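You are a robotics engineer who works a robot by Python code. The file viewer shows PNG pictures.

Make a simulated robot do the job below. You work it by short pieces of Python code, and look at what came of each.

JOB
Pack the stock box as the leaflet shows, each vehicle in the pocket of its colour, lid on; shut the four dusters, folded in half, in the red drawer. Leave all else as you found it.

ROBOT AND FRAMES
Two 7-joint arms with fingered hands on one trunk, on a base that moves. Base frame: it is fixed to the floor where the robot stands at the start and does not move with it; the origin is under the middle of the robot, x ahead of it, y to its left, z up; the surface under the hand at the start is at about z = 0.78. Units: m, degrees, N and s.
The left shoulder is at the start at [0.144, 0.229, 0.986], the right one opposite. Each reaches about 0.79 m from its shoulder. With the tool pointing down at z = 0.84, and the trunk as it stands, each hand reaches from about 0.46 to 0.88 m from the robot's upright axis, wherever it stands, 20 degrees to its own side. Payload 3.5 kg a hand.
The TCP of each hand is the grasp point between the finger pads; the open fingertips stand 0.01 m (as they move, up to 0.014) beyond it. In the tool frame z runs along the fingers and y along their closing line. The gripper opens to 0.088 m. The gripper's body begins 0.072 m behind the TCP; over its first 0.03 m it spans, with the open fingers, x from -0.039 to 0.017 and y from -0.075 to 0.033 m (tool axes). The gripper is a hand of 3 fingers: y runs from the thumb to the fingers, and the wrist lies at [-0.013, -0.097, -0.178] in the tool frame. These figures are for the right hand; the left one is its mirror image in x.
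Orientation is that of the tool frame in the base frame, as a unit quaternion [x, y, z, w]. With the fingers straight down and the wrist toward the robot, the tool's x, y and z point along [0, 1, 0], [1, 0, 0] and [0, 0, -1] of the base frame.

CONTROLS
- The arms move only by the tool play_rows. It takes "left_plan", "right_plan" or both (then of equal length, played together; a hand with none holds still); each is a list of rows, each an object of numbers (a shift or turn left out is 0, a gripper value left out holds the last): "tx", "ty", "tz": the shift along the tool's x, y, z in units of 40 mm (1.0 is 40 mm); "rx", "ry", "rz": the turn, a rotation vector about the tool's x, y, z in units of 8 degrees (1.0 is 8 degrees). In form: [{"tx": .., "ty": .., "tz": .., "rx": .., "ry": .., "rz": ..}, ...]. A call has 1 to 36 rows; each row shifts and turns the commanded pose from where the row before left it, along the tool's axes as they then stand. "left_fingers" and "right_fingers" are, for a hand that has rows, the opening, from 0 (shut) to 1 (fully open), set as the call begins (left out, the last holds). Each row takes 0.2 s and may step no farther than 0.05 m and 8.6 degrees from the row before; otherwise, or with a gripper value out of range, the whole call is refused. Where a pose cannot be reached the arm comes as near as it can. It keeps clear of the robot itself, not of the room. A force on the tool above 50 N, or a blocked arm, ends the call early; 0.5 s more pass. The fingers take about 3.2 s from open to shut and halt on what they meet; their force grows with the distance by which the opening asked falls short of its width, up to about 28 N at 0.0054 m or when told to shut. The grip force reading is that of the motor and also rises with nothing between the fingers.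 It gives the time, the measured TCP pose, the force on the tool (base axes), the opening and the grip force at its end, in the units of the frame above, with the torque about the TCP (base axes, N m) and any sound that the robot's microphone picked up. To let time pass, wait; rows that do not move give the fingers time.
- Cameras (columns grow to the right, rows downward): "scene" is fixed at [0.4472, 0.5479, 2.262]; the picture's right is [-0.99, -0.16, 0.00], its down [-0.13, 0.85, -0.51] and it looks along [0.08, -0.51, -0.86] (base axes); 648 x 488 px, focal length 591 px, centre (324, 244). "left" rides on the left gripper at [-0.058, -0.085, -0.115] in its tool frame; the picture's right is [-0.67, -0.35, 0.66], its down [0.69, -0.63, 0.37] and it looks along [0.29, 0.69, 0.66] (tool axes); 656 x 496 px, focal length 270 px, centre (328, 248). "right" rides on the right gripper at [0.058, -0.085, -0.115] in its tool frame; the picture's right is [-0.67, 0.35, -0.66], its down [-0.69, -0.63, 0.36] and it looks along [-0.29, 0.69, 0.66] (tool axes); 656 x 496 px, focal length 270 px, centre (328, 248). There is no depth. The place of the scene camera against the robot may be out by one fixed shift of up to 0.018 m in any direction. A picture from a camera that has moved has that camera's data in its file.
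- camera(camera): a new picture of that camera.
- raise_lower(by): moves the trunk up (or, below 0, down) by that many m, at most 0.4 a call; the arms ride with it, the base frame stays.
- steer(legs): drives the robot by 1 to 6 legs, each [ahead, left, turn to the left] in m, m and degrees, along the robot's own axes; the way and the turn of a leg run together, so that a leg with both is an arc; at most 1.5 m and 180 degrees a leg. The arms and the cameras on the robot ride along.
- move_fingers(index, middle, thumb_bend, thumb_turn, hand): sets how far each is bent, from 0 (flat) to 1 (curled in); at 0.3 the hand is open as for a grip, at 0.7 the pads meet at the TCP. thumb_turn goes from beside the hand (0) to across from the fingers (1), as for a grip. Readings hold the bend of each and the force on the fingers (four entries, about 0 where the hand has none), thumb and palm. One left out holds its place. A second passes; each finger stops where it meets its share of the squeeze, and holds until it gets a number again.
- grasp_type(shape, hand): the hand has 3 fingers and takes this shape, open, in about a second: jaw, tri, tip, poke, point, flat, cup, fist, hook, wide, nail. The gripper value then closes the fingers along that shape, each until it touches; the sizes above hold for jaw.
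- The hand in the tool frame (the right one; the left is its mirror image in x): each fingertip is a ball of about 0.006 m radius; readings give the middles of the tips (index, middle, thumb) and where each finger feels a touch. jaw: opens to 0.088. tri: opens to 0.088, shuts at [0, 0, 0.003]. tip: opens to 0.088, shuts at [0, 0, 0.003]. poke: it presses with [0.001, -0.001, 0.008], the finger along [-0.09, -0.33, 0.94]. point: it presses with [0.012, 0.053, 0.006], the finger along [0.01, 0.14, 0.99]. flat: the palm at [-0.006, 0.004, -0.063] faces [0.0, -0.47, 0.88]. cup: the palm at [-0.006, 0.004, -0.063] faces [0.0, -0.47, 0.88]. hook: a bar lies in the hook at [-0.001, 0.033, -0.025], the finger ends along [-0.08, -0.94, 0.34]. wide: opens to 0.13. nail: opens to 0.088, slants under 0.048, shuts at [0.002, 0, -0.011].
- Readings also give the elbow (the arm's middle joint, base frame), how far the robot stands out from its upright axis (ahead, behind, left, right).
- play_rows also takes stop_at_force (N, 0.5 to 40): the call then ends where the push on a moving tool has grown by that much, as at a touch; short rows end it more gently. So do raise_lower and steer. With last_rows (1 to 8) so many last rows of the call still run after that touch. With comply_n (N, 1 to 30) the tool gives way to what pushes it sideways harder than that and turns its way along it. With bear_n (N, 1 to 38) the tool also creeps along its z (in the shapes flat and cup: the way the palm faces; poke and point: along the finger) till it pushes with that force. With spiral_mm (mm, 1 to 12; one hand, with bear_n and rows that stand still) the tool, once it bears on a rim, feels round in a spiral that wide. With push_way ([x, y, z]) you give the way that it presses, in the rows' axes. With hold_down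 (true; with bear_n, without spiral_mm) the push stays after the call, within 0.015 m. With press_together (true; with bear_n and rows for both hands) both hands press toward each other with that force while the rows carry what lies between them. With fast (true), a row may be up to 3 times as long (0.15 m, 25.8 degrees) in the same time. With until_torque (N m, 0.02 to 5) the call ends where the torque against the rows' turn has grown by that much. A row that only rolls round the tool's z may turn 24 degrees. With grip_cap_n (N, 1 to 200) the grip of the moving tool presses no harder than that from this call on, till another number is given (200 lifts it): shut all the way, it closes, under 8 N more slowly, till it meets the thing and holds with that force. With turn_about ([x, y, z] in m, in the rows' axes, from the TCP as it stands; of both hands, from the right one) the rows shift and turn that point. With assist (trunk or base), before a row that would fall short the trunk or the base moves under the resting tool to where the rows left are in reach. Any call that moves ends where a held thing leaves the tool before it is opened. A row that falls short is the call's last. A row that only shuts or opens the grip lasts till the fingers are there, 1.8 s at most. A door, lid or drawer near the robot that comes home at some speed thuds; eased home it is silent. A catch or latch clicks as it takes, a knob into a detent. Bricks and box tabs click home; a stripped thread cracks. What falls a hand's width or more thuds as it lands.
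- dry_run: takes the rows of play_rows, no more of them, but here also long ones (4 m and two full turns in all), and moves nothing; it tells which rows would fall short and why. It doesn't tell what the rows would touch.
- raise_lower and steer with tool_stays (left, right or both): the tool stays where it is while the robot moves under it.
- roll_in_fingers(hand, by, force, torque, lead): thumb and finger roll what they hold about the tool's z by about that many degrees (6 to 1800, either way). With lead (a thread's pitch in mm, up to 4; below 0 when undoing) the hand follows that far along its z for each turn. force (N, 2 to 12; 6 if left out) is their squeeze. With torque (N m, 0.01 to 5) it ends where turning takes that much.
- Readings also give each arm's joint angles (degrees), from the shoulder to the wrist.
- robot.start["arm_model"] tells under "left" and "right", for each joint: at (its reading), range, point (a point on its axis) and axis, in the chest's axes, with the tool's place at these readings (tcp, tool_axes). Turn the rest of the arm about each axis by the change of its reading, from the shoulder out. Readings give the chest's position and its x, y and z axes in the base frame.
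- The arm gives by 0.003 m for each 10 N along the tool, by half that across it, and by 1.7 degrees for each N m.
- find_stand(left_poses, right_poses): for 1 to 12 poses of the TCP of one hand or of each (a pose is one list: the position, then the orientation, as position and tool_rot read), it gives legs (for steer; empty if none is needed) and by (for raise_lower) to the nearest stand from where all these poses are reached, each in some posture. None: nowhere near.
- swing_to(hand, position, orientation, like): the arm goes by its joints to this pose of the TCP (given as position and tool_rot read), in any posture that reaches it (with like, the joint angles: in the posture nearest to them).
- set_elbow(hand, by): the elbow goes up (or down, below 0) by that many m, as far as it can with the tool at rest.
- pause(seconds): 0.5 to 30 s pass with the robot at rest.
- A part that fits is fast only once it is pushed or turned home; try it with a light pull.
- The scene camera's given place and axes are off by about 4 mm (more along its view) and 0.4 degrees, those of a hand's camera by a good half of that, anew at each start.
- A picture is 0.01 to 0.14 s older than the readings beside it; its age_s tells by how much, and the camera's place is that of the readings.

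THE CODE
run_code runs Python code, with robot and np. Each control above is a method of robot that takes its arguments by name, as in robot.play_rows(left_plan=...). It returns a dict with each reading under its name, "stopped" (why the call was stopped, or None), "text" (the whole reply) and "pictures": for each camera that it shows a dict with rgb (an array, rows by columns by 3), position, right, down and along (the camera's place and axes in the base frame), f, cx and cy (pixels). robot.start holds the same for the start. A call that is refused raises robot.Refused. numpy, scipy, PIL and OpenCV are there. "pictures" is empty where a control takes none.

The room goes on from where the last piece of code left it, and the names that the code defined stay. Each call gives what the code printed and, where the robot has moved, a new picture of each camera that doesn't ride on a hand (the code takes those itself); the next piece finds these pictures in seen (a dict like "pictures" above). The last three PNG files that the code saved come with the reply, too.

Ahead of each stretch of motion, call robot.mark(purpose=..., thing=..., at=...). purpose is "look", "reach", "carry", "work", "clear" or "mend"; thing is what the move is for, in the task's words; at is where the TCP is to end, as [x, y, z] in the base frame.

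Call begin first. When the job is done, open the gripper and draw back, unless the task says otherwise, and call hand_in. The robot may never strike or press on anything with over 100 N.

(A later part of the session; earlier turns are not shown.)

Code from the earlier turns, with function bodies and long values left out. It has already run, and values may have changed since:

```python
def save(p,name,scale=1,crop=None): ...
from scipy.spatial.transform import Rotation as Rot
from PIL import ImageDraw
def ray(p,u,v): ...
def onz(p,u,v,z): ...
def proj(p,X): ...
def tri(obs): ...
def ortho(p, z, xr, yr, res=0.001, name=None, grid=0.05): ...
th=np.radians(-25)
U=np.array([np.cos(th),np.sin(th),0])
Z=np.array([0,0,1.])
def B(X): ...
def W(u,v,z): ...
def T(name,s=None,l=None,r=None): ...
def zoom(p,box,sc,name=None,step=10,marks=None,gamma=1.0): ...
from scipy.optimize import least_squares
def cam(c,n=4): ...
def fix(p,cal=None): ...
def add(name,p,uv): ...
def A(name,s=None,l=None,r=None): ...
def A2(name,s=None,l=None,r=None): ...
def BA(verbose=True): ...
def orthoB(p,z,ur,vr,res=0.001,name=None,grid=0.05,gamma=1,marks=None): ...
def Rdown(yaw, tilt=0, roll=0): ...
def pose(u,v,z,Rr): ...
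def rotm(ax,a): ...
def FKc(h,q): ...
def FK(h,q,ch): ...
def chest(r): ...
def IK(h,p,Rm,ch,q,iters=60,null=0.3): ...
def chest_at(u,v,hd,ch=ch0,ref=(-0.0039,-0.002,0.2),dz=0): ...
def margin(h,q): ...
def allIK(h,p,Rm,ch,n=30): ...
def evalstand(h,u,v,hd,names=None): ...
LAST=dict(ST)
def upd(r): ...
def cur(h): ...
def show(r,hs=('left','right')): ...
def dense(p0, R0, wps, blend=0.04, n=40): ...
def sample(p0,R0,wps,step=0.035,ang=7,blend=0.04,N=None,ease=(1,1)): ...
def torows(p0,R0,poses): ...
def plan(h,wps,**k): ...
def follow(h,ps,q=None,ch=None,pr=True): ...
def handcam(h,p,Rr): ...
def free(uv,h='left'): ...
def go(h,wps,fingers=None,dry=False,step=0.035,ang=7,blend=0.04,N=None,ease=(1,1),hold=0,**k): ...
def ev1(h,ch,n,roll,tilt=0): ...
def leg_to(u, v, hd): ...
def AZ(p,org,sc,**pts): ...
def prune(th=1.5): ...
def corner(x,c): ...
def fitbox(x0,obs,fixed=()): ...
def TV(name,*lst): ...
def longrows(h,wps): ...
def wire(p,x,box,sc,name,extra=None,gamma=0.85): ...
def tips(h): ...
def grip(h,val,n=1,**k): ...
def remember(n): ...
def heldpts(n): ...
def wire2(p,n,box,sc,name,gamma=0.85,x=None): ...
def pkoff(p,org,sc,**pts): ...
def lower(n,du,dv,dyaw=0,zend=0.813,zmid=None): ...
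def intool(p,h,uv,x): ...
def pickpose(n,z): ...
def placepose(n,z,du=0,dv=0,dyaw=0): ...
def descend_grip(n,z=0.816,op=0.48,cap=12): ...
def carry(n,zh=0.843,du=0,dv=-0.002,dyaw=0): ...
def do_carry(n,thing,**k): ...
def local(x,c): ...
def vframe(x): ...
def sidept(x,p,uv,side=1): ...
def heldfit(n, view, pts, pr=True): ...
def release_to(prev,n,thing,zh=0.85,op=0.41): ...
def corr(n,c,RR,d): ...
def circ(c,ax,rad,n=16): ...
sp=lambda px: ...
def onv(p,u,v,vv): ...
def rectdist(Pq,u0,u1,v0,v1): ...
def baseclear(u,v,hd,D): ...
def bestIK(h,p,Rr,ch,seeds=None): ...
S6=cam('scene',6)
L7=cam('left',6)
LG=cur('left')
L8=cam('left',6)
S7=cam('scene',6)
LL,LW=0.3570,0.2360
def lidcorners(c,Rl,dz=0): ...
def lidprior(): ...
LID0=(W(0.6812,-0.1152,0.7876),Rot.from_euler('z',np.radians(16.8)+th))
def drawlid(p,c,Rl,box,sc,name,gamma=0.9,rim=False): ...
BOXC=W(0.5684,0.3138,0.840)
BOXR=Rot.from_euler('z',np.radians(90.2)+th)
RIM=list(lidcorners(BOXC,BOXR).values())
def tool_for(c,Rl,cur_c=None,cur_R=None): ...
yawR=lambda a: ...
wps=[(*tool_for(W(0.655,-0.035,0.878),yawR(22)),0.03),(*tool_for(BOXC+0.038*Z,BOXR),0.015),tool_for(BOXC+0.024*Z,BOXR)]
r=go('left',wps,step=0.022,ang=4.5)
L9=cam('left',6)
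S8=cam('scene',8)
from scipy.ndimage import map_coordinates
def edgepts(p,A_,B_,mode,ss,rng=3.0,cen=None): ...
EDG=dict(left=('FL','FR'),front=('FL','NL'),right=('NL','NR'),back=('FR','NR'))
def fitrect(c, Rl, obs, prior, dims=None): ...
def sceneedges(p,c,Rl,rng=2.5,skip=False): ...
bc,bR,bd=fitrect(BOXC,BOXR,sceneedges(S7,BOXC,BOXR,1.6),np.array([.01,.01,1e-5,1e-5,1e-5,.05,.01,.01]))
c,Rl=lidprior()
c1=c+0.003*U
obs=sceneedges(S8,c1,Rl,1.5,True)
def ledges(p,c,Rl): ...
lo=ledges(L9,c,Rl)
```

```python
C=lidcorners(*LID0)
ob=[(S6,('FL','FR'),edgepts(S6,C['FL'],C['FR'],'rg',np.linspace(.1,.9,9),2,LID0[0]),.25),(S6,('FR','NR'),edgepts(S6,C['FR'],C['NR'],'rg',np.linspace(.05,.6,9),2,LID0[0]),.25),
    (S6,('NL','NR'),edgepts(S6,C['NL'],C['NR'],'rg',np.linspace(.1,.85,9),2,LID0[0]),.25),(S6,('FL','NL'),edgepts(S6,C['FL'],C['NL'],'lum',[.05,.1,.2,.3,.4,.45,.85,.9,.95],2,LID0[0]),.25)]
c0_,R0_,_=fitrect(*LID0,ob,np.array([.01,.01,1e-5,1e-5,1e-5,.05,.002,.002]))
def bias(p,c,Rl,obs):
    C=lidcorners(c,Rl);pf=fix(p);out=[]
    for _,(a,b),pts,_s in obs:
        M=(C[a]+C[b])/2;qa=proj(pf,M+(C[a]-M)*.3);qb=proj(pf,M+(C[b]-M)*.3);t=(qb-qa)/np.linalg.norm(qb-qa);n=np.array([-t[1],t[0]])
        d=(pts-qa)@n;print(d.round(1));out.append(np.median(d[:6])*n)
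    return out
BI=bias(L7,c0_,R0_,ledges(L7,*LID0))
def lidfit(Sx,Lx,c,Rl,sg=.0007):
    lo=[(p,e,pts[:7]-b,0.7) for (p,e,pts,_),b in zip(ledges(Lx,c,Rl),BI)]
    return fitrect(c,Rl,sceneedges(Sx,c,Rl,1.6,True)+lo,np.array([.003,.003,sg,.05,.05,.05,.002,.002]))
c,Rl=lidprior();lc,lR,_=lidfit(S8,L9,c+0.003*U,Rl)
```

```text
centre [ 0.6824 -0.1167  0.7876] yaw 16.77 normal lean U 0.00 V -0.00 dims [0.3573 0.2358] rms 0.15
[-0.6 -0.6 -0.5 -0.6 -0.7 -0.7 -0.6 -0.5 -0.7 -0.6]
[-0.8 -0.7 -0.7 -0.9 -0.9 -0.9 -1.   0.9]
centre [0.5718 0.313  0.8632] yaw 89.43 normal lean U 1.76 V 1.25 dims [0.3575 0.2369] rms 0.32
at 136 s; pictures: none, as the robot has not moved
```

```python
wps=[(*tool_for(bc+0.016*Z,bR,lc,lR),0.002),tool_for(bc+0.001*Z,bR,lc,lR)]
p_before=cur('left')
r=go('left',wps,step=0.004,ang=1.2,stop_at_force=7,ease=(0,0));print(r['text'][-300:],r['left_fingertips'],r['left_moment'])
def lidnow():
    p,Rr=cur('left');D=Rr*p_before[1].inv();return p+D.apply(lc-p_before[0]),D*lR
L10=cam('left',6);S9=cam('scene',8);c,Rl=lidnow();print('predicted',B(c))
c2,R2,_=lidfit(S9,L10,c,Rl)
drawlid(S9,c2,R2,(180,255,365,450),7,'a.png',rim=True)
```

```text
t 137.1 stopped: None
left B [0.5644 0.3148 0.8607] y [0.983 0.182 0.032] z [ 0.027  0.027 -0.999] F [0.  0.9 3.1] gap 0.012 grip 9.9 ff [10.0, 3.7, 0.1, 0.0, 15.7, 0.0] 
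   q [78.8, 139.2, -88.2, 94.5, 131.4, -37.2, 7.1] elbow [0.194 0.222 1.117]
   err mm [ 0.5 -0.2  4.3] deg 0.33 rows 6
ut the tool's z of: [70.0, -130.0]
trunk travel left (down, up): [-0.072, 0.382]
robot x, y, heading: [-0.1054, -0.1939, -43.4]
stands out: [0.43, 0.26, 0.72, 0.29]
chest position: [-0.0439, -0.2516, 0.976]
chest axes: [[0.674, -0.6366, -0.3747], [0.6862, 0.7274, -0.0014], [0.2734, -0.2562, 0.9271]] [[-0.0057, 0.0128, 0.0028], [0.0087, 0.0054, 0.0025], [0.0005, -0.0129, 0.0023]] [-0.07, 0.16, 0.1]
predicted [0.5698 0.3133 0.8453]
centre [0.5687 0.3131 0.8458] yaw 90.14 normal lean U 0.03 V -0.29 dims [0.3576 0.2371] rms 0.23
at 137 s; pictures: scene, a.png
```

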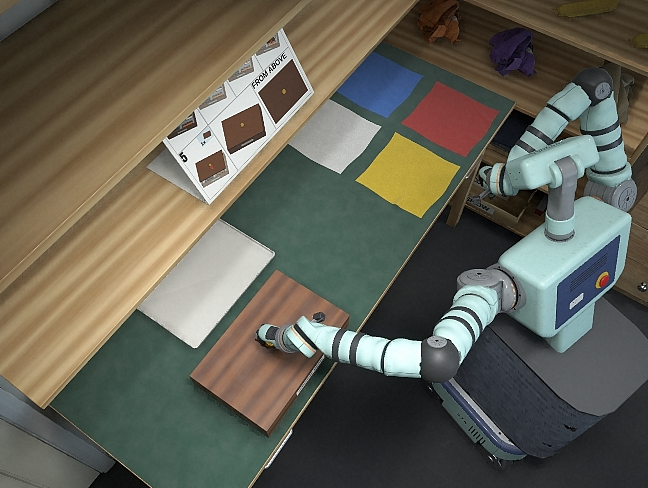

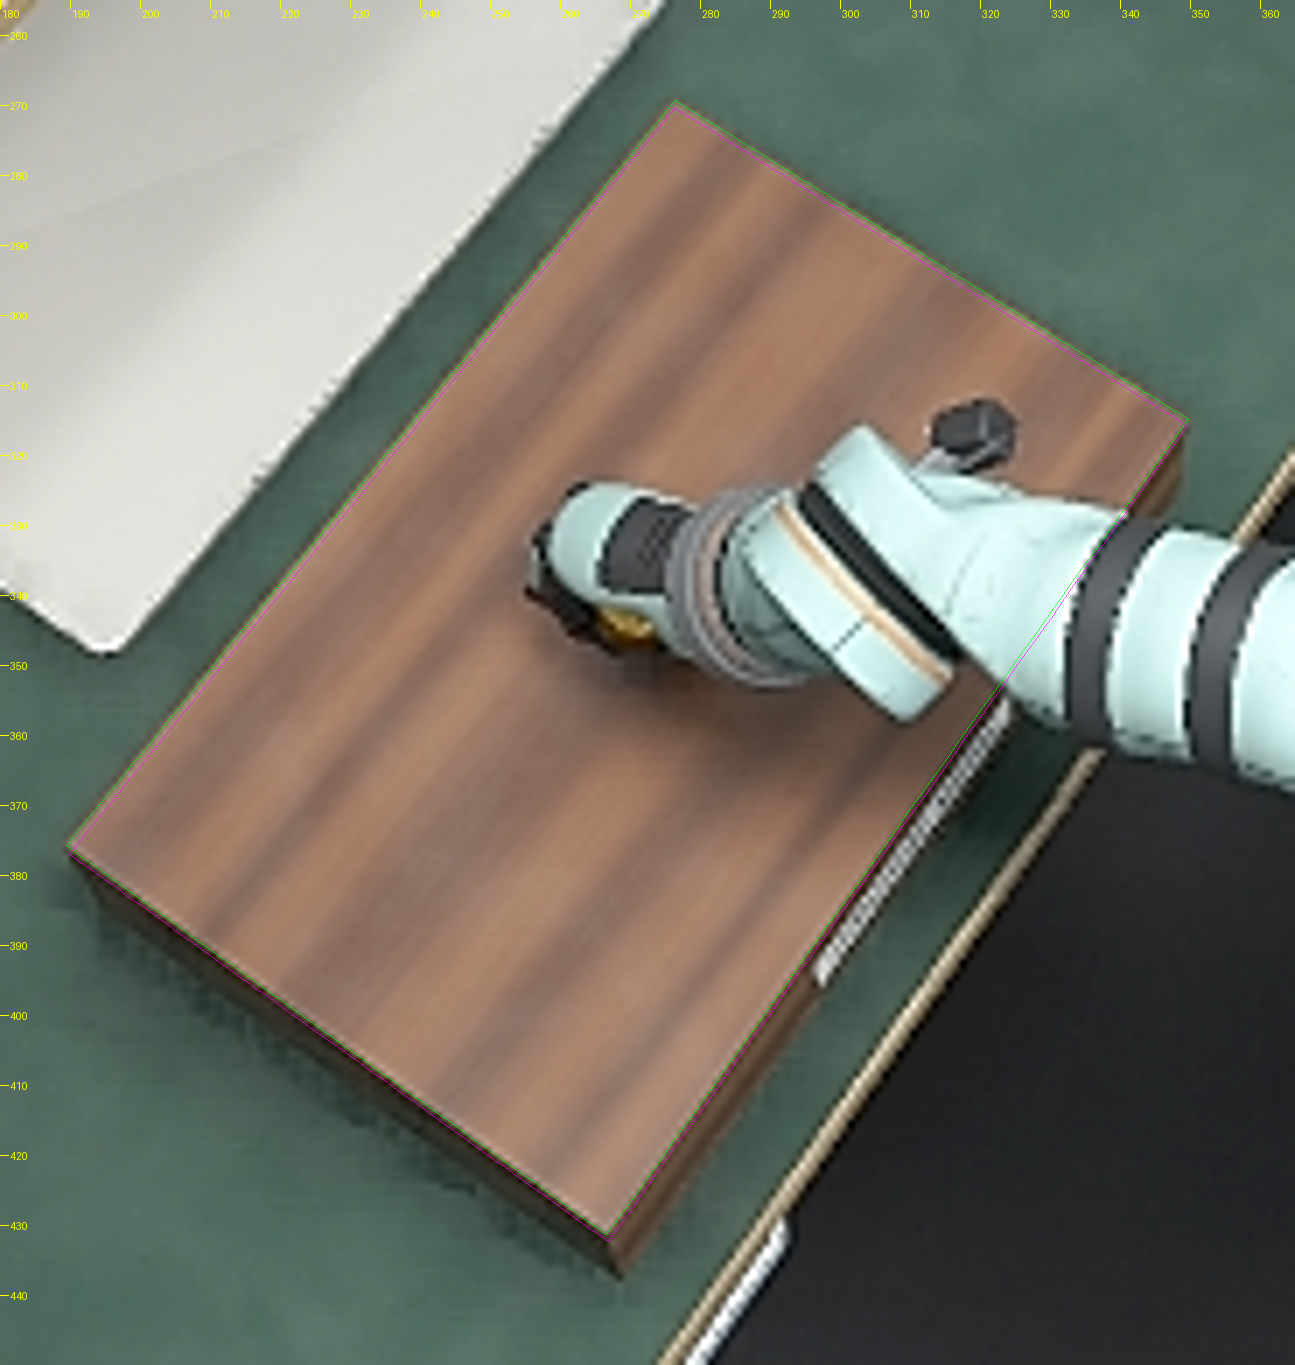

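```python
robot.mark(purpose='work',thing='lid',at=list(cur('left')[0]))
r=upd(robot.play_rows(left_plan=[dict(tz=0)]*5,bear_n=15));show(r,['left']);print(r['text'][-250:],r['left_fingertips'],r.get('left_touch'),r.get('left_mean force'))
L11=cam('left',6);S10=cam('scene',8);c,Rl=lidnow();print('predicted',B(c))
c2,R2,_=lidfit(S10,L11,c2,R2,0.003)
R36=cam('right',6);zoom(R36,(0,0,656,496),1.6,'a.png',50)
```

```text
t 138.2 stopped: None
left B [0.5643 0.3148 0.8605] y [0.983 0.184 0.029] z [ 0.024  0.026 -0.999] F [-1.   0.7 11.2] gap 0.0124 grip 10.2 ff [9.9, 3.5, 0.0, 0.1, 21.1, 0.0] 
   q [78.8, 138.9, -88.3, 94.1, 131.6, -37.4, 7.0] elbow [0.197 0.222 1.116]
t (down, up): [-0.072, 0.382]
robot x, y, heading: [-0.1054, -0.1939, -43.4]
stands out: [0.43, 0.26, 0.72, 0.29]
chest position: [-0.0449, -0.252, 0.9759]
chest axes: [[0.6744, -0.6364, -0.3743], [0.6863, 0.7274, -0.0003], [0.2725, -0.2567, 0.9273]] [[-0.0057, 0.0128, 0.0028], [0.0087, 0.0054, 0.0025], [0.0005, -0.0129, 0.0023]] [[-0.0048, 0.0178, -0.01], [0.0047, 0.0051, 0.0026], [-0.0018, -0.0139, 0.0018]] [-0.36, 0.99, 9.75]
predicted [0.5696 0.3132 0.8451]
centre [0.5686 0.3132 0.846 ] yaw 90.10 normal lean U 0.12 V -0.20 dims [0.3574 0.2371] rms 0.24
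at 138 s; pictures: scene, a.png
```

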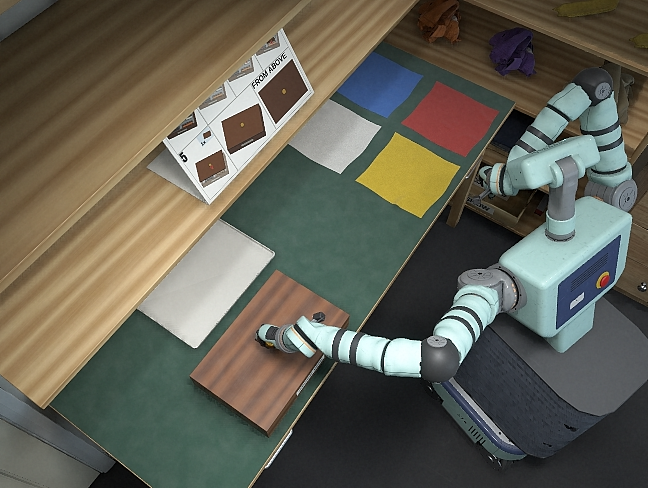

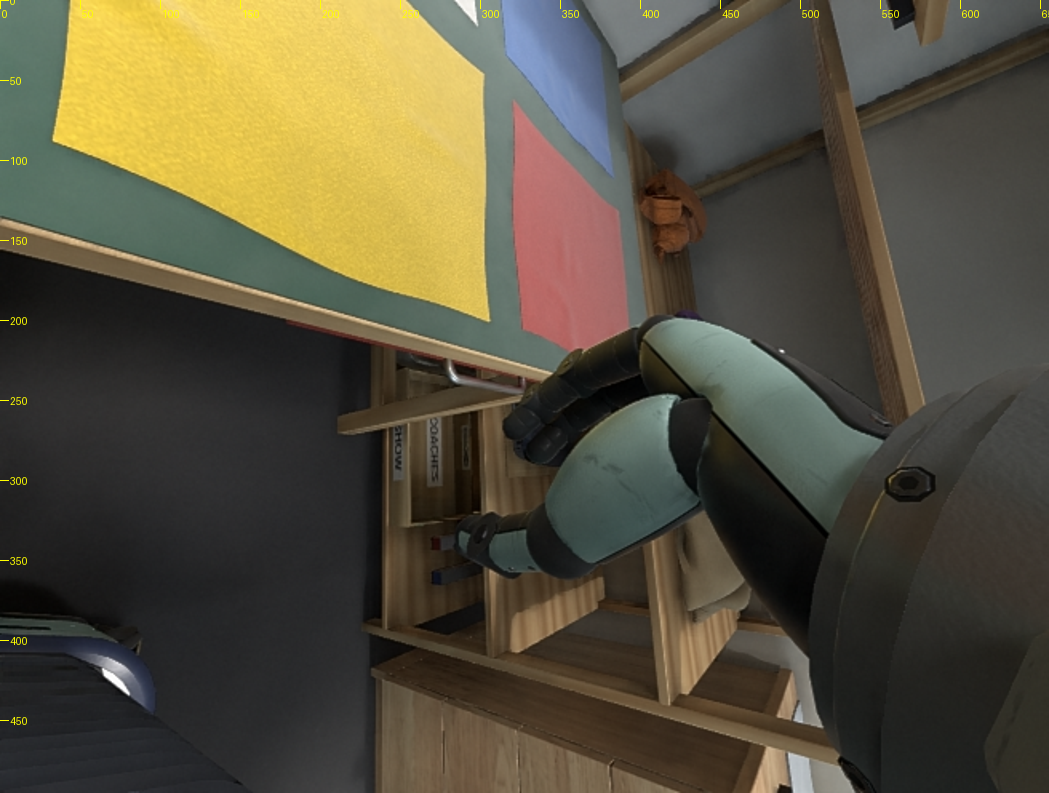

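```python
robot.mark(purpose='clear',thing='lid',at=list(cur('left')[0]+0.05*Z))
r=upd(robot.play_rows(left_plan=[dict(tz=-0.08),dict(tz=-0.06)]));show(r,['left'])
if abs(r['left_wrist_force'][2])<3.5:
    r=grip('left',0.52)
    S11=cam('scene',8);L12=cam('left',4);lidfit(S11,L12,c2,R2,0.003)
# red handle
zoom(R36,(255,205,345,260),12,'a.png',10,gamma=0.6)
zoom(S11 if 'S11' in globals() else S10,(455,145,495,190),20,'b.png',10,gamma=0.7)
```

```text
t 138.8 stopped: None
left B [0.5647 0.315  0.8607] y [0.983 0.182 0.029] z [ 0.024  0.026 -0.999] F [-0.9 -0.3  1.2] gap 0.0124 grip 10.2 ff [9.5, 2.8, 0.0, 0.0, 15.1, 0.1] 
   q [78.8, 139.2, -88.0, 94.3, 131.7, -37.7, 7.1] elbow [0.196 0.221 1.117]
t 141.2 stopped: None
left B [0.5644 0.3144 0.8617] y [0.983 0.182 0.032] z [ 0.027  0.027 -0.999] F [0.1 0.3 0.2] gap 0.0452 grip 0.0 ff [0.0, 0.1, 0.0, 0.0, 0.0, 0.0] 
   q [78.7, 139.4, -87.9, 94.7, 131.5, -37.5, 7.2] elbow [0.194 0.222 1.118]
   tips [[-0.0041, 0.0292, 0.0032], [0.009, 0.0286, 0.003], [0.0, -0.0304, 0.0012]]
centre [0.5683 0.3129 0.8462] yaw 90.09 normal lean U 0.20 V -0.18 dims [0.3573 0.2372] rms 0.2
at 141 s; pictures: scene, a.png, b.png
```

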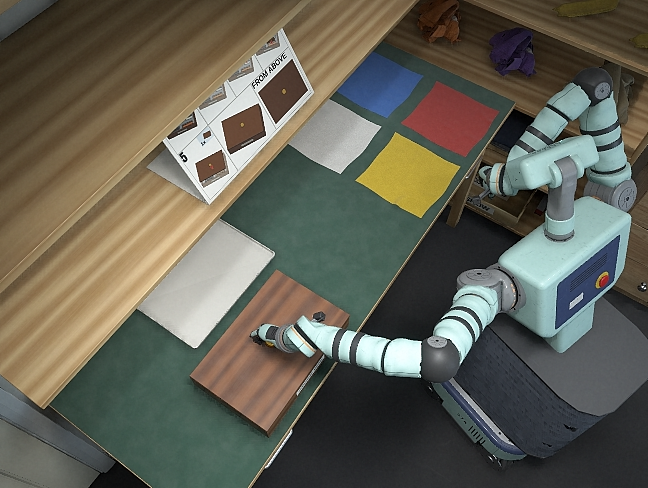

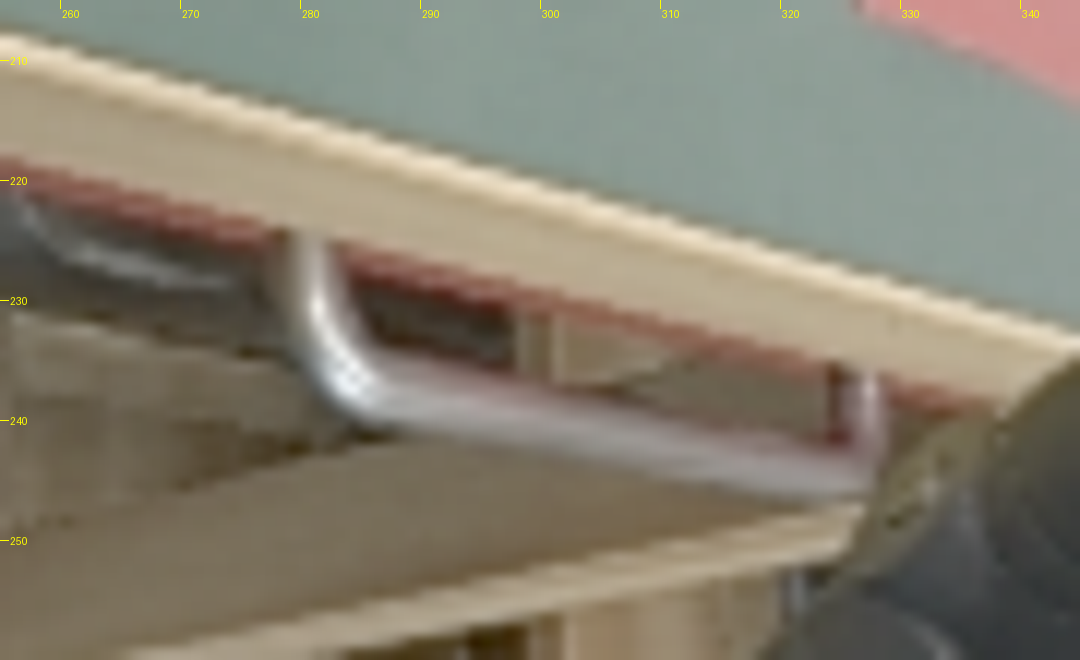

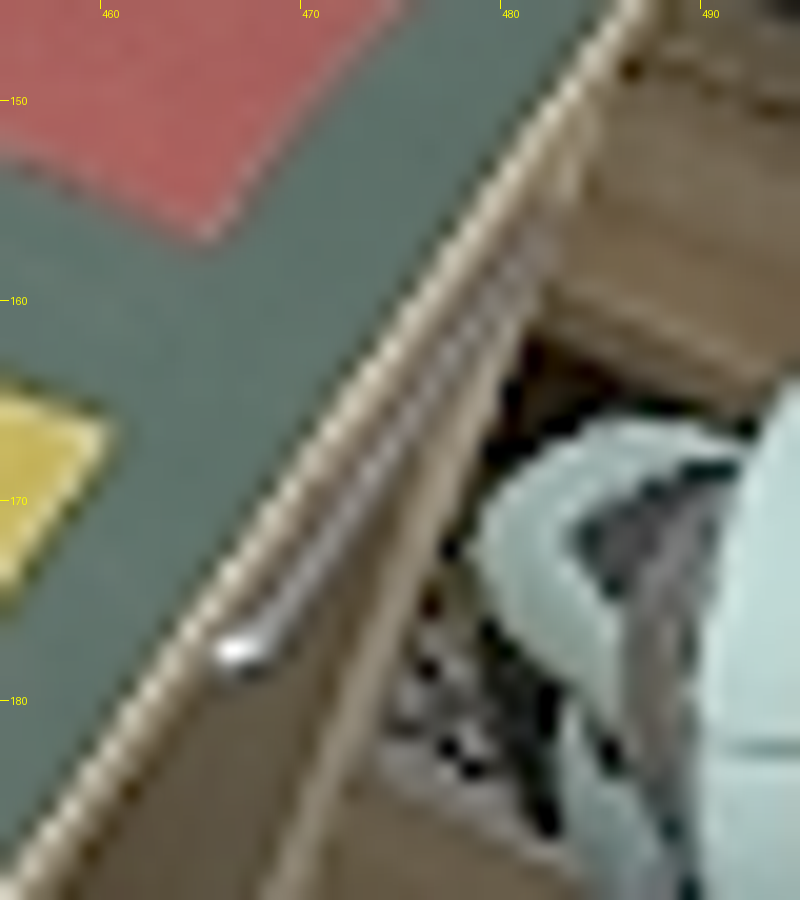

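```python
va=(R36,(255,205),12);vb=(S11,(455,145),20)
hL=TV('handle left bend',(va,(352,385)),(vb,(258,640)));hR=TV('handle right bend',(va,(850,470)),(vb,(540,228)))
Rf=fix(R36)
def onu(p,u,v,uu):
    o,d=ray(p,u,v);return o+d*(uu-o@U)/(d@U)
print('edge top/under',B(onu(Rf,255+500/12,205+165/12,0.422)),B(onu(Rf,255+480/12,205+280/12,0.422)))
print('front bottom',[B(onu(Rf,255+480/12,205+303/12,uu)) for uu in (0.455,0.465)],'left end',B(onu(Rf,285/1.6,322/1.6,0.462)))
ch=chest(LAST)
for tl in (85,):
  for yaw in (0,-15):
    for uu in (0.437,0.17):
        print(tl,yaw,uu)
        for q,pts in allIK('right',W(uu,-0.61,0.69),Rdown(yaw,tl).as_matrix(),ch,25):
            if margin('right',q).min()>3 and q[0]>-10:print('   ',q.round(),'elb',B(pts[3]).round(2))
```

```text
handle left bend [ 0.4311 -0.5657  0.6797] 0.2
handle right bend [ 0.4303 -0.662   0.6896] 0.2
edge top/under [ 0.422  -0.488   0.7832] [ 0.422  -0.5164  0.7523]
front bottom [array([ 0.455 , -0.6108,  0.6597]), array([ 0.465 , -0.6373,  0.6337])] left end [ 0.462  -0.4135  0.6446]
85 0 0.437
    [11. 22. -6. 95. -3. 48. -2.] elb [-0.02 -0.58  0.68]
    [ 25.  52. -45.  96.  43.  74. -45.] elb [ 0.02 -0.71  0.76]
    [  71.   60. -114.   96.  -34. -130. -163.] elb [ 0.17 -0.74  0.86]
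    [ 39.  60. -67.  96.  50.  92. -57.] elb [ 0.07 -0.74  0.8 ]
    [  13.   28.  -13.   95. -143.  -50. -166.] elb [-0.02 -0.61  0.69]
    [ 17.  41. -28.  95.  31.  61. -32.] elb [-0.01 -0.66  0.72]
    [  20.  -14.   33.   95.  141.  -68. -104.] elb [ 0.05 -0.42  0.67]
    [ 12.   8.   7.  95. -32.  49.  20.] elb [-0.01 -0.52  0.66]
85 0 0.17
    [   9.   76.  -76.  111.  -74. -134. -165.] elb [-0.06 -0.75  0.86]
    [  -9.   70.  -51.  110.  -91. -116. -167.] elb [-0.12 -0.73  0.86]
85 -15 0.437
    [ 23.  44. -42.  99. -87. -77. 158.] elb [ 0.01 -0.68  0.73]
    [ 10.  14.  -7.  98.  10.  46. -25.] elb [-0.02 -0.54  0.67]
    [ 33.  52. -58.  99. -71. -92. 161.] elb [ 0.05 -0.71  0.76]
    [  9.   5.   1.  98.  -8.  43. -10.] elb [-0.02 -0.5   0.66]
    [ 32.  51. -56.  99.  54.  91. -73.] elb [ 0.05 -0.71  0.76]
    [ 10.  -3.   8.  98. -26.  44.   4.] elb [-0.   -0.46  0.66]
    [  71.   55. -112.   99.  -12. -147. -164.] elb [ 0.18 -0.73  0.84]
85 -15 0.17
at 141 s; pictures: none, as the robot has not moved
```

```python
for yaw,tl in ((180,-70),(165,-70),(180,-85)):
    for uu in (0.437,0.16):
        print(yaw,tl,uu,B(Rdown(yaw,tl).apply([0,0,1])).round(2))
        for q,pts in allIK('right',W(uu,-0.613,0.686),Rdown(yaw,tl).as_matrix(),ch,25):
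            if margin('right',q).min()>3 and q[5]<0 and q[2]<10:print('   ',q.round(),'elb',B(pts[3]).round(2),'wr',B(pts[5]).round(2))
```

```text
180 -70 0.437 [ 0.94 -0.   -0.34]
    [ 78.  82. -82. 128.  53. -57. -96.] elb [ 0.12 -0.78  0.96] wr [ 0.3  -0.6   0.84]
    [  36.   62.  -27.  127.   65.  -84. -117.] elb [ 0.06 -0.75  0.81] wr [ 0.3  -0.6   0.84]
    [  52.   76.  -49.  127.   60.  -69. -107.] elb [ 0.08 -0.78  0.89] wr [ 0.3  -0.6   0.84]
    [  65.   80.  -66.  128.   57.  -62. -101.] elb [ 0.1  -0.78  0.93] wr [ 0.3  -0.6   0.84]
180 -70 0.16 [ 0.94 -0.   -0.34]
165 -70 0.437 [ 0.91 -0.24 -0.34]
    [  36.   50.  -25.  127.   61. -104.  -98.] elb [ 0.08 -0.72  0.77] wr [ 0.31 -0.57  0.84]
    [ 68.  74. -68. 129.  57. -80. -78.] elb [ 0.13 -0.77  0.92] wr [ 0.31 -0.57  0.84]
    [ 47.  64. -41. 128.  60. -92. -88.] elb [ 0.1  -0.76  0.84] wr [ 0.31 -0.57  0.84]
165 -70 0.16 [ 0.91 -0.24 -0.34]
180 -85 0.437 [ 1.    0.   -0.09]
    [  41.   75.  -47.  129.   31.  -57. -100.] elb [ 0.05 -0.77  0.87] wr [ 0.27 -0.6   0.8 ]
    [  29.   65.  -30.  128.   38.  -62. -114.] elb [ 0.03 -0.75  0.82] wr [ 0.27 -0.6   0.8 ]
    [ 67.  82. -80. 130.  20. -53. -78.] elb [ 0.1  -0.78  0.94] wr [ 0.27 -0.6   0.8 ]
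180 -85 0.16 [ 1.    0.   -0.09]
at 141 s; pictures: none, as the robot has not moved
```

```python
for yaw,tl,roll in ((0,80,0),(10,80,0)):
    for seed in ([25,52,-45,96,43,74,-45],[39,60,-67,96,50,92,-57],[11,22,-6,95,-3,48,-2]):
        q=np.array(seed,float);print(yaw,tl,seed)
        for uu in (0.437,0.35,0.25,0.16):
            q,e,ea,pts=IK('right',W(uu,-0.613,0.686),Rdown(yaw,tl).as_matrix(),ch,q,20,0.05);print('   ',q.round(),round(e,3),'elb',B(pts[3]).round(2),'wr',B(pts[5]).round(2))
w=[(W(0.33,-0.55,0.80),Rdown(-15,35,-5)),(W(0.37,-0.613,0.69),Rdown(0,80)),(W(0.437,-0.613,0.686),Rdown(0,80)),(W(0.16,-0.613,0.686),Rdown(0,80))]
print(robot.dry_run(right_plan=longrows('right',w))['text'])
```

```text
0 80 [25, 52, -45, 96, 43, 74, -45]
    [ 25.  54. -44.  99.  49.  68. -46.] 0.0 elb [ 0.01 -0.72  0.77] wr [ 0.25 -0.63  0.62]
    [ 11.  61. -42. 108.  42.  77. -49.] 0.0 elb [-0.05 -0.72  0.79] wr [ 0.16 -0.63  0.62]
    [ -6.  66. -40. 113.  29.  90. -51.] 0.0 elb [-0.11 -0.72  0.83] wr [ 0.06 -0.63  0.62]
    [-20.  67. -38. 112.  15. 104. -53.] 0.0 elb [-0.16 -0.71  0.87] wr [-0.03 -0.63  0.62]
0 80 [39, 60, -67, 96, 50, 92, -57]
    [ 39.  62. -67. 100.  56.  87. -57.] 0.0 elb [ 0.06 -0.75  0.81] wr [ 0.25 -0.63  0.62]
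    [ 27.  69. -66. 109.  46.  95. -61.] 0.0 elb [ 0.   -0.75  0.83] wr [ 0.16 -0.63  0.62]
    [ 10.  74. -63. 114.  31. 107. -66.] 0.0 elb [-0.06 -0.75  0.85] wr [ 0.06 -0.63  0.62]
    [ -6.  76. -59. 112.  15. 119. -70.] 0.0 elb [-0.11 -0.74  0.87] wr [-0.03 -0.63  0.62]
0 80 [11, 22, -6, 95, -3, 48, -2]
    [10. 23. -6. 98. -0. 40.  1.] 0.0 elb [-0.03 -0.58  0.68] wr [ 0.25 -0.63  0.62]
    [ -5.  26.  -5. 107.  -1.  47.   0.] 0.0 elb [-0.11 -0.58  0.71] wr [ 0.16 -0.63  0.62]
    [-21.  29.  -2. 112.  -5.  60.  -2.] 0.0 elb [-0.19 -0.56  0.76] wr [ 0.06 -0.63  0.62]
    [-34.  30.  -0. 111. -11.  77.  -6.] 0.0 elb [-0.23 -0.55  0.81] wr [-0.03 -0.63  0.62]
10 80 [25, 52, -45, 96, 43, 74, -45]
    [ 29.  59. -49.  95.  42.  71. -33.] 0.0 elb [ 0.03 -0.73  0.79] wr [ 0.25 -0.66  0.62]
    [ 15.  66. -47. 105.  36.  79. -38.] 0.0 elb [-0.03 -0.74  0.81] wr [ 0.16 -0.66  0.62]
    [ -1.  71. -45. 109.  25.  93. -43.] 0.0 elb [-0.09 -0.74  0.85] wr [ 0.06 -0.66  0.62]
    [-16.  73. -42. 109.  10. 108. -49.] 0.0 elb [-0.13 -0.73  0.88] wr [-0.03 -0.66  0.62]
10 80 [39, 60, -67, 96, 50, 92, -57]
    [ 43.  65. -72.  96.  50.  86. -44.] 0.0 elb [ 0.07 -0.75  0.82] wr [ 0.25 -0.66  0.62]
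    [ 31.  73. -70. 105.  41.  94. -50.] 0.0 elb [ 0.01 -0.76  0.84] wr [ 0.16 -0.66  0.62]
    [ 15.  78. -68. 110.  26. 107. -56.] 0.0 elb [-0.04 -0.76  0.87] wr [ 0.06 -0.66  0.62]
    [ -0.  80. -64. 109.  10. 120. -63.] 0.0 elb [-0.09 -0.76  0.89] wr [-0.03 -0.66  0.62]
10 80 [11, 22, -6, 95, -3, 48, -2]
    [ 13.  32. -10.  94.  -2.  47.   8.] 0.0 elb [-0.02 -0.63  0.7 ] wr [ 0.25 -0.66  0.62]
    [ -2.  35.  -7. 103.  -3.  53.   6.] 0.0 elb [-0.1  -0.62  0.73] wr [ 0.16 -0.66  0.62]
    [-18.  37.  -4. 108.  -7.  66.   2.] 0.0 elb [-0.18 -0.61  0.77] wr [ 0.06 -0.66  0.62]
    [-32.  38.  -1. 108. -13.  83.  -3.] 0.0 elb [-0.22 -0.59  0.82] wr [-0.03 -0.66  0.62]
right hand would fall short: row 1, 2, 3, 4 (row 1: joint 1, 4 at its end (1 is at the shoulder); short by 0.135 m and 34.0 degrees; another posture of the arm reaches the last pose; with assist the robot looks for a place from which the rows are in reach)
right fingertips at the last pose, as now bent (base frame): [[-0.106, -0.622, 0.709], [-0.112, -0.634, 0.708], [-0.115, -0.623, 0.661]]
at 141 s; pictures: scene
```

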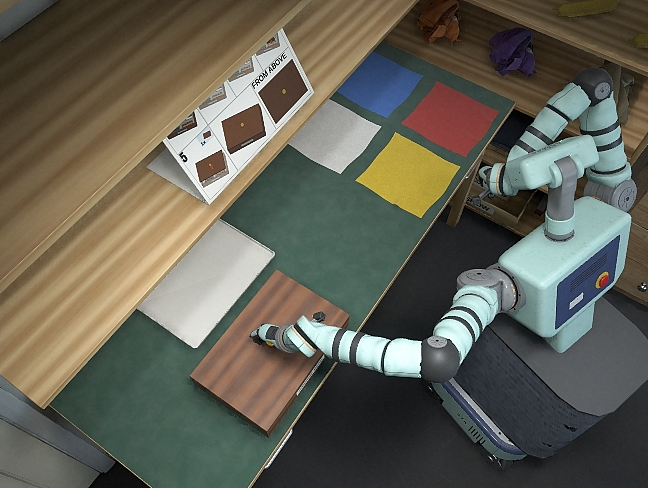

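```python
def swingsim(h,qb,n=11):
    qa=np.array(LAST[h+'_joint angles']);ch=chest(LAST)
    for s in np.linspace(0,1,n):
        p,Rm,pts,_=FK(h,qa+(np.array(qb)-qa)*s,ch);print(B(p).round(2),'z',B(Rm[:,2]).round(2),'y',B(Rm[:,1]).round(2),'elb',B(pts[3]).round(2),'wr',B(pts[5]).round(2))
for tp,tl,seed in [((0.35,-0.613,0.70),78,[15,50,-35,105,35,65,-40]),((0.33,-0.60,0.74),65,[20,55,-40,115,40,60,-40])]:
    qb,e,ea,pts=IK('right',W(*tp),Rdown(0,tl).as_matrix(),ch,seed,30,0.0);print(qb.round(),e);swingsim('right',qb)
```

```text
[  3.  56. -30. 113.  42.  64. -42.] 2.237726045655905e-16
[ 0.33 -0.38  0.9 ] z [-0.2  -0.17 -0.97] y [ 0.73 -0.68 -0.03] elb [ 0.21 -0.52  1.24] wr [ 0.28 -0.3   1.08]
[ 0.32 -0.33  0.85] z [-0.42  0.06 -0.91] y [ 0.83 -0.39 -0.41] elb [ 0.27 -0.56  1.19] wr [ 0.31 -0.31  1.05]
[ 0.31 -0.27  0.83] z [-0.56  0.26 -0.78] y [ 0.81  0.01 -0.58] elb [ 0.3  -0.6   1.12] wr [ 0.33 -0.33  1.02]
[ 0.32 -0.23  0.83] z [-0.61  0.45 -0.65] y [ 0.79  0.37 -0.49] elb [ 0.31 -0.63  1.04] wr [ 0.35 -0.35  0.99]
[ 0.35 -0.21  0.84] z [-0.55  0.65 -0.53] y [ 0.82  0.54 -0.19] elb [ 0.3  -0.66  0.96] wr [ 0.37 -0.39  0.94]
[ 0.39 -0.23  0.85] z [-0.36  0.84 -0.41] y [0.87 0.46 0.16] elb [ 0.26 -0.69  0.89] wr [ 0.38 -0.42  0.89]
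[ 0.43 -0.27  0.84] z [-0.06  0.95 -0.31] y [0.86 0.2  0.46] elb [ 0.21 -0.7   0.84] wr [ 0.37 -0.47  0.84]
[ 0.46 -0.35  0.81] z [ 0.31  0.92 -0.24] y [ 0.73 -0.07  0.68] elb [ 0.14 -0.71  0.79] wr [ 0.34 -0.51  0.78]
[ 0.46 -0.44  0.77] z [ 0.66  0.72 -0.22] y [ 0.52 -0.22  0.83] elb [ 0.07 -0.72  0.77] wr [ 0.3  -0.55  0.72]
[ 0.42 -0.53  0.73] z [ 0.9   0.38 -0.23] y [ 0.31 -0.19  0.93] elb [-0.01 -0.71  0.77] wr [ 0.23 -0.59  0.67]
[ 0.35 -0.61  0.7 ] z [ 0.98  0.   -0.21] y [ 0.21 -0.    0.98] elb [-0.08 -0.7   0.78] wr [ 0.16 -0.63  0.64]
[ -6.  68. -23. 132.  70.  52. -57.] 4.783309287441108e-16
[ 0.33 -0.38  0.9 ] z [-0.2  -0.17 -0.97] y [ 0.73 -0.68 -0.03] elb [ 0.21 -0.52  1.24] wr [ 0.28 -0.3   1.08]
[ 0.3  -0.33  0.85] z [-0.48  0.04 -0.88] y [ 0.81 -0.37 -0.45] elb [ 0.27 -0.57  1.18] wr [ 0.3  -0.32  1.05]
[ 0.28 -0.29  0.83] z [-0.65  0.21 -0.73] y [ 0.75  0.05 -0.66] elb [ 0.3  -0.61  1.11] wr [ 0.32 -0.34  1.02]
[ 0.27 -0.25  0.83] z [-0.71  0.38 -0.59] y [ 0.7   0.44 -0.56] elb [ 0.3  -0.65  1.03] wr [ 0.33 -0.37  0.98]
[ 0.29 -0.23  0.85] z [-0.66  0.58 -0.48] y [ 0.73  0.63 -0.26] elb [ 0.28 -0.69  0.96] wr [ 0.34 -0.4   0.95]
[ 0.32 -0.25  0.85] z [-0.49  0.78 -0.38] y [0.82 0.56 0.1 ] elb [ 0.23 -0.71  0.89] wr [ 0.34 -0.44  0.9 ]
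[ 0.36 -0.29  0.85] z [-0.19  0.93 -0.31] y [0.87 0.31 0.39] elb [ 0.17 -0.73  0.84] wr [ 0.32 -0.48  0.85]
[ 0.39 -0.35  0.82] z [ 0.2   0.94 -0.29] y [0.8  0.02 0.6 ] elb [ 0.1  -0.74  0.81] wr [ 0.29 -0.52  0.81]
[ 0.4  -0.43  0.79] z [ 0.57  0.75 -0.33] y [ 0.64 -0.15  0.75] elb [ 0.03 -0.74  0.8 ] wr [ 0.24 -0.56  0.77]
[ 0.38 -0.52  0.76] z [ 0.82  0.41 -0.39] y [ 0.49 -0.15  0.86] elb [-0.04 -0.74  0.82] wr [ 0.19 -0.59  0.74]
[ 0.33 -0.6   0.74] z [ 0.91  0.   -0.42] y [ 0.42 -0.    0.91] elb [-0.1  -0.73  0.85] wr [ 0.13 -0.61  0.73]
at 141 s; pictures: none, as the robot has not moved
```

```python
end=[(W(0.36,-0.613,0.69),Rdown(0,80)),(W(0.437,-0.613,0.686),Rdown(0,80)),(W(0.16,-0.613,0.686),Rdown(0,80))]
opts={'a':[(W(0.50,-0.55,0.88),Rdown(0,10)),(W(0.42,-0.62,0.86),Rdown(0,55)),(W(0.35,-0.62,0.78),Rdown(0,70))],
'b':[(W(0.48,-0.50,0.87),Rdown(20,0)),(W(0.40,-0.60,0.84),Rdown(25,40)),(W(0.35,-0.62,0.74),Rdown(10,65))],
'c':[(W(0.38,-0.45,0.80),Rdown(0,0)),(W(0.36,-0.55,0.68),Rdown(10,20)),(W(0.35,-0.61,0.66),Rdown(5,55))],
'd':[(W(0.37,-0.42,0.82),Rdown(10,0)),(W(0.36,-0.50,0.72),Rdown(40,30)),(W(0.36,-0.58,0.69),Rdown(20,65))],
'e':[(W(0.36,-0.40,0.72),Rdown(-10,0)),(W(0.35,-0.55,0.62),Rdown(0,10)),(W(0.35,-0.61,0.64),Rdown(0,50))]}
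for k,v in opts.items():
    print(k,robot.dry_run(right_plan=longrows('right',v+end))['text'].split('\n')[0][:300])
```

```text
a right hand would fall short: row 6 (row 6: joint 7 at its end (1 is at the shoulder); short by 0.208 m and 0.0 degrees; another posture of the arm reaches the last pose; with assist the robot looks for a place from which the rows are in reach)
b every row is in reach
c right hand would fall short: row 2, 3, 4, 5, 6 (row 2: joint 3, 4 at its end (1 is at the shoulder); short by 0.152 m and 22.0 degrees; another posture of the arm reaches the last pose; with assist the robot looks for a place from which the rows are in reach)
d right hand would fall short: row 2, 3, 4, 5, 6 (row 2: joint 4, 6 at its end (1 is at the shoulder); short by 0.129 m and 42.0 degrees; another posture of the arm reaches the last pose; with assist the robot looks for a place from which the rows are in reach)
e right hand would fall short: row 6 (row 6: joint 7 at its end (1 is at the shoulder); short by 0.208 m and 0.0 degrees; another posture of the arm reaches the last pose; with assist the robot looks for a place from which the rows are in reach)
at 141 s; pictures: scene
```

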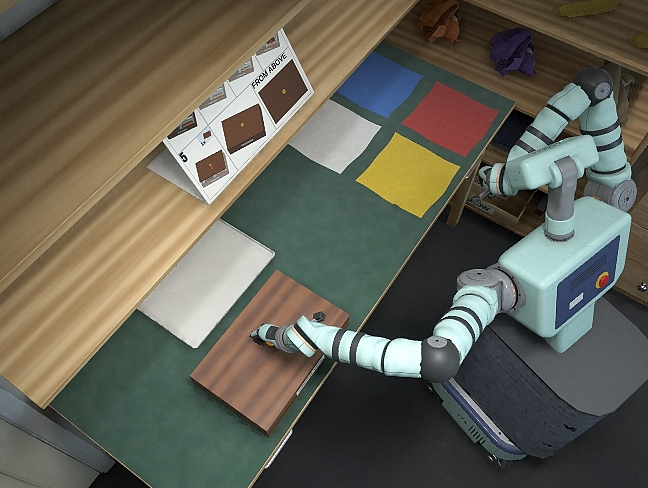

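```python
def plan2(wl,wr,**k):
    a,pa=plan('left',wl,**k);b,pb=plan('right',wr,**k);N=max(len(a),len(b));k2=dict(k);k2['N']=N
    a,pa=plan('left',wl,**k2);b,pb=plan('right',wr,**k2);return a,pa,b,pb
def go2(wl,wr,fl=None,fr=None,dry=False,step=0.035,ang=7,ease=(1,1),N=None,hold=0,check=True,**k):
    a,pa,b,pb=plan2(wl,wr,step=step,ang=ang,ease=ease,N=N)
    a=a+[dict(tx=0)]*hold;b=b+[dict(tx=0)]*hold
    if dry or check:
        d=robot.dry_run(left_plan=a,right_plan=b)['text']
        if dry or 'every row is in reach' not in d:
            print(len(a),d[:700]);return None
    kw=dict(left_plan=a,right_plan=b)
    if fl is not None:kw['left_fingers']=fl
    if fr is not None:kw['right_fingers']=fr
    r=upd(robot.play_rows(**kw,**k));show(r)
    print('   err mm',[(B(np.array(r[h+'_position'])-p[-1][0])*1000).round(1).tolist() for h,p in (('left',pa),('right',pb))],'rows',len(a))
    return r
wr=[(W(0.48,-0.50,0.87),Rdown(20,0),0.08),(W(0.39,-0.60,0.84),Rdown(25,40),0.06),(W(0.345,-0.618,0.74),Rdown(10,65),0.04),(W(0.37,-0.613,0.686),Rdown(0,83))]
p,Rr=cur('left')
wl=[(p+0.06*Z,Rr,0.03),(W(0.57,-0.15,0.91),Rdown(-12),0.08),(W(0.577,-0.29,0.85),Rdown(-15))]
a,pa,b,pb=plan2(wl,wr,step=0.04,ang=7.5)
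extra=torows(*pb[-1],[(W(0.44,-0.613,0.686),Rdown(0,83)),(W(0.16,-0.613,0.686),Rdown(0,83))])
print(len(a),robot.dry_run(right_plan=b+extra)['text'].split('\n')[0][:300])
print([B(x[0]).round(2).tolist() for x in pb[::3]])
d=robot.dry_run(left_plan=a,right_plan=b)['text'];print(d[:300])
```

```text
22 every row is in reach
[[0.34, -0.39, 0.89], [0.38, -0.43, 0.89], [0.44, -0.47, 0.88], [0.46, -0.52, 0.86], [0.41, -0.57, 0.85], [0.37, -0.61, 0.8], [0.35, -0.62, 0.73], [0.37, -0.61, 0.69]]
every row is in reach
left fingertips at the last pose, as now bent (base frame): [[0.422, -0.529, 0.845], [0.431, -0.518, 0.845], [0.379, -0.487, 0.846]]
right fingertips at the last pose, as now bent (base frame): [[0.084, -0.71, 0.709], [0.078, -0.722, 0.708], [0.076, -0.712, 0.662]]
at 141 s; pictures: scene
```

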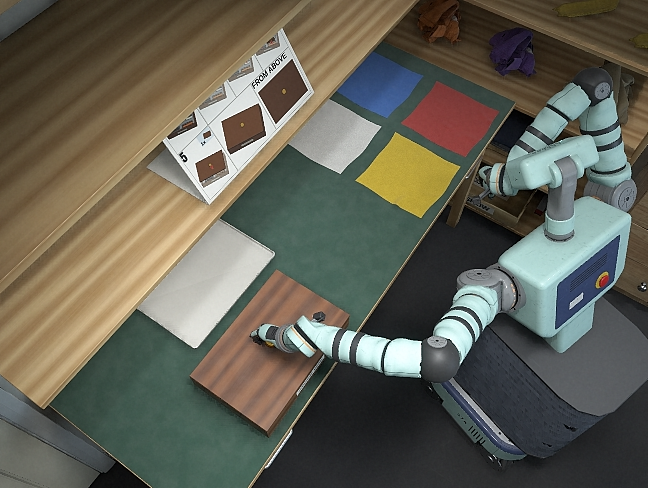

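```python
robot.mark(purpose='reach',thing='red drawer',at=list(wr[-1][0]))
r=go2(wl,wr,step=0.04,ang=7.5)
R37=cam('right',6);L13=cam('left',6);S12=cam('scene',6)
pf=fix(R37)
zoom(R37,(0,0,656,496),2,'a.png',50,gamma=0.7,marks=[proj(pf,W(0.431,v,0.686)) for v in np.linspace(-0.663,-0.563,5)])
zoom(L13,(0,0,656,496),2,'b.png',50)
```

```text
t 147.3 stopped: None
left B [ 0.5789 -0.2885  0.8488] y [ 0.967 -0.254 -0.002] z [-0.001  0.006 -1.   ] F [-0.7  0.1  0.2] gap 0.0452 grip 0.0 ff [0.0, 0.0, 0.0, 0.0, 0.0, 0.1] 
   q [90.5, 55.7, -48.0, 116.3, 96.3, -123.1, 116.4] elbow [0.49  0.023 0.947]
right B [ 0.3698 -0.6132  0.6861] y [0.123 0.    0.992] z [ 0.992 -0.002 -0.123] F [ 0.4  3.9 -2. ] gap 0.0344 grip 0.0 ff [0.1, 0.0, 0.1, 0.0, 0.0, 0.0] 
   q [-1.1, 21.2, -2.7, 104.2, -8.2, 48.8, 3.3] elbow [-0.091 -0.563  0.693]
   err mm [[1.9, 1.5, -1.2], [-0.2, -0.2, 0.1]] rows 22
at 147 s; pictures: scene, a.png, b.png
```

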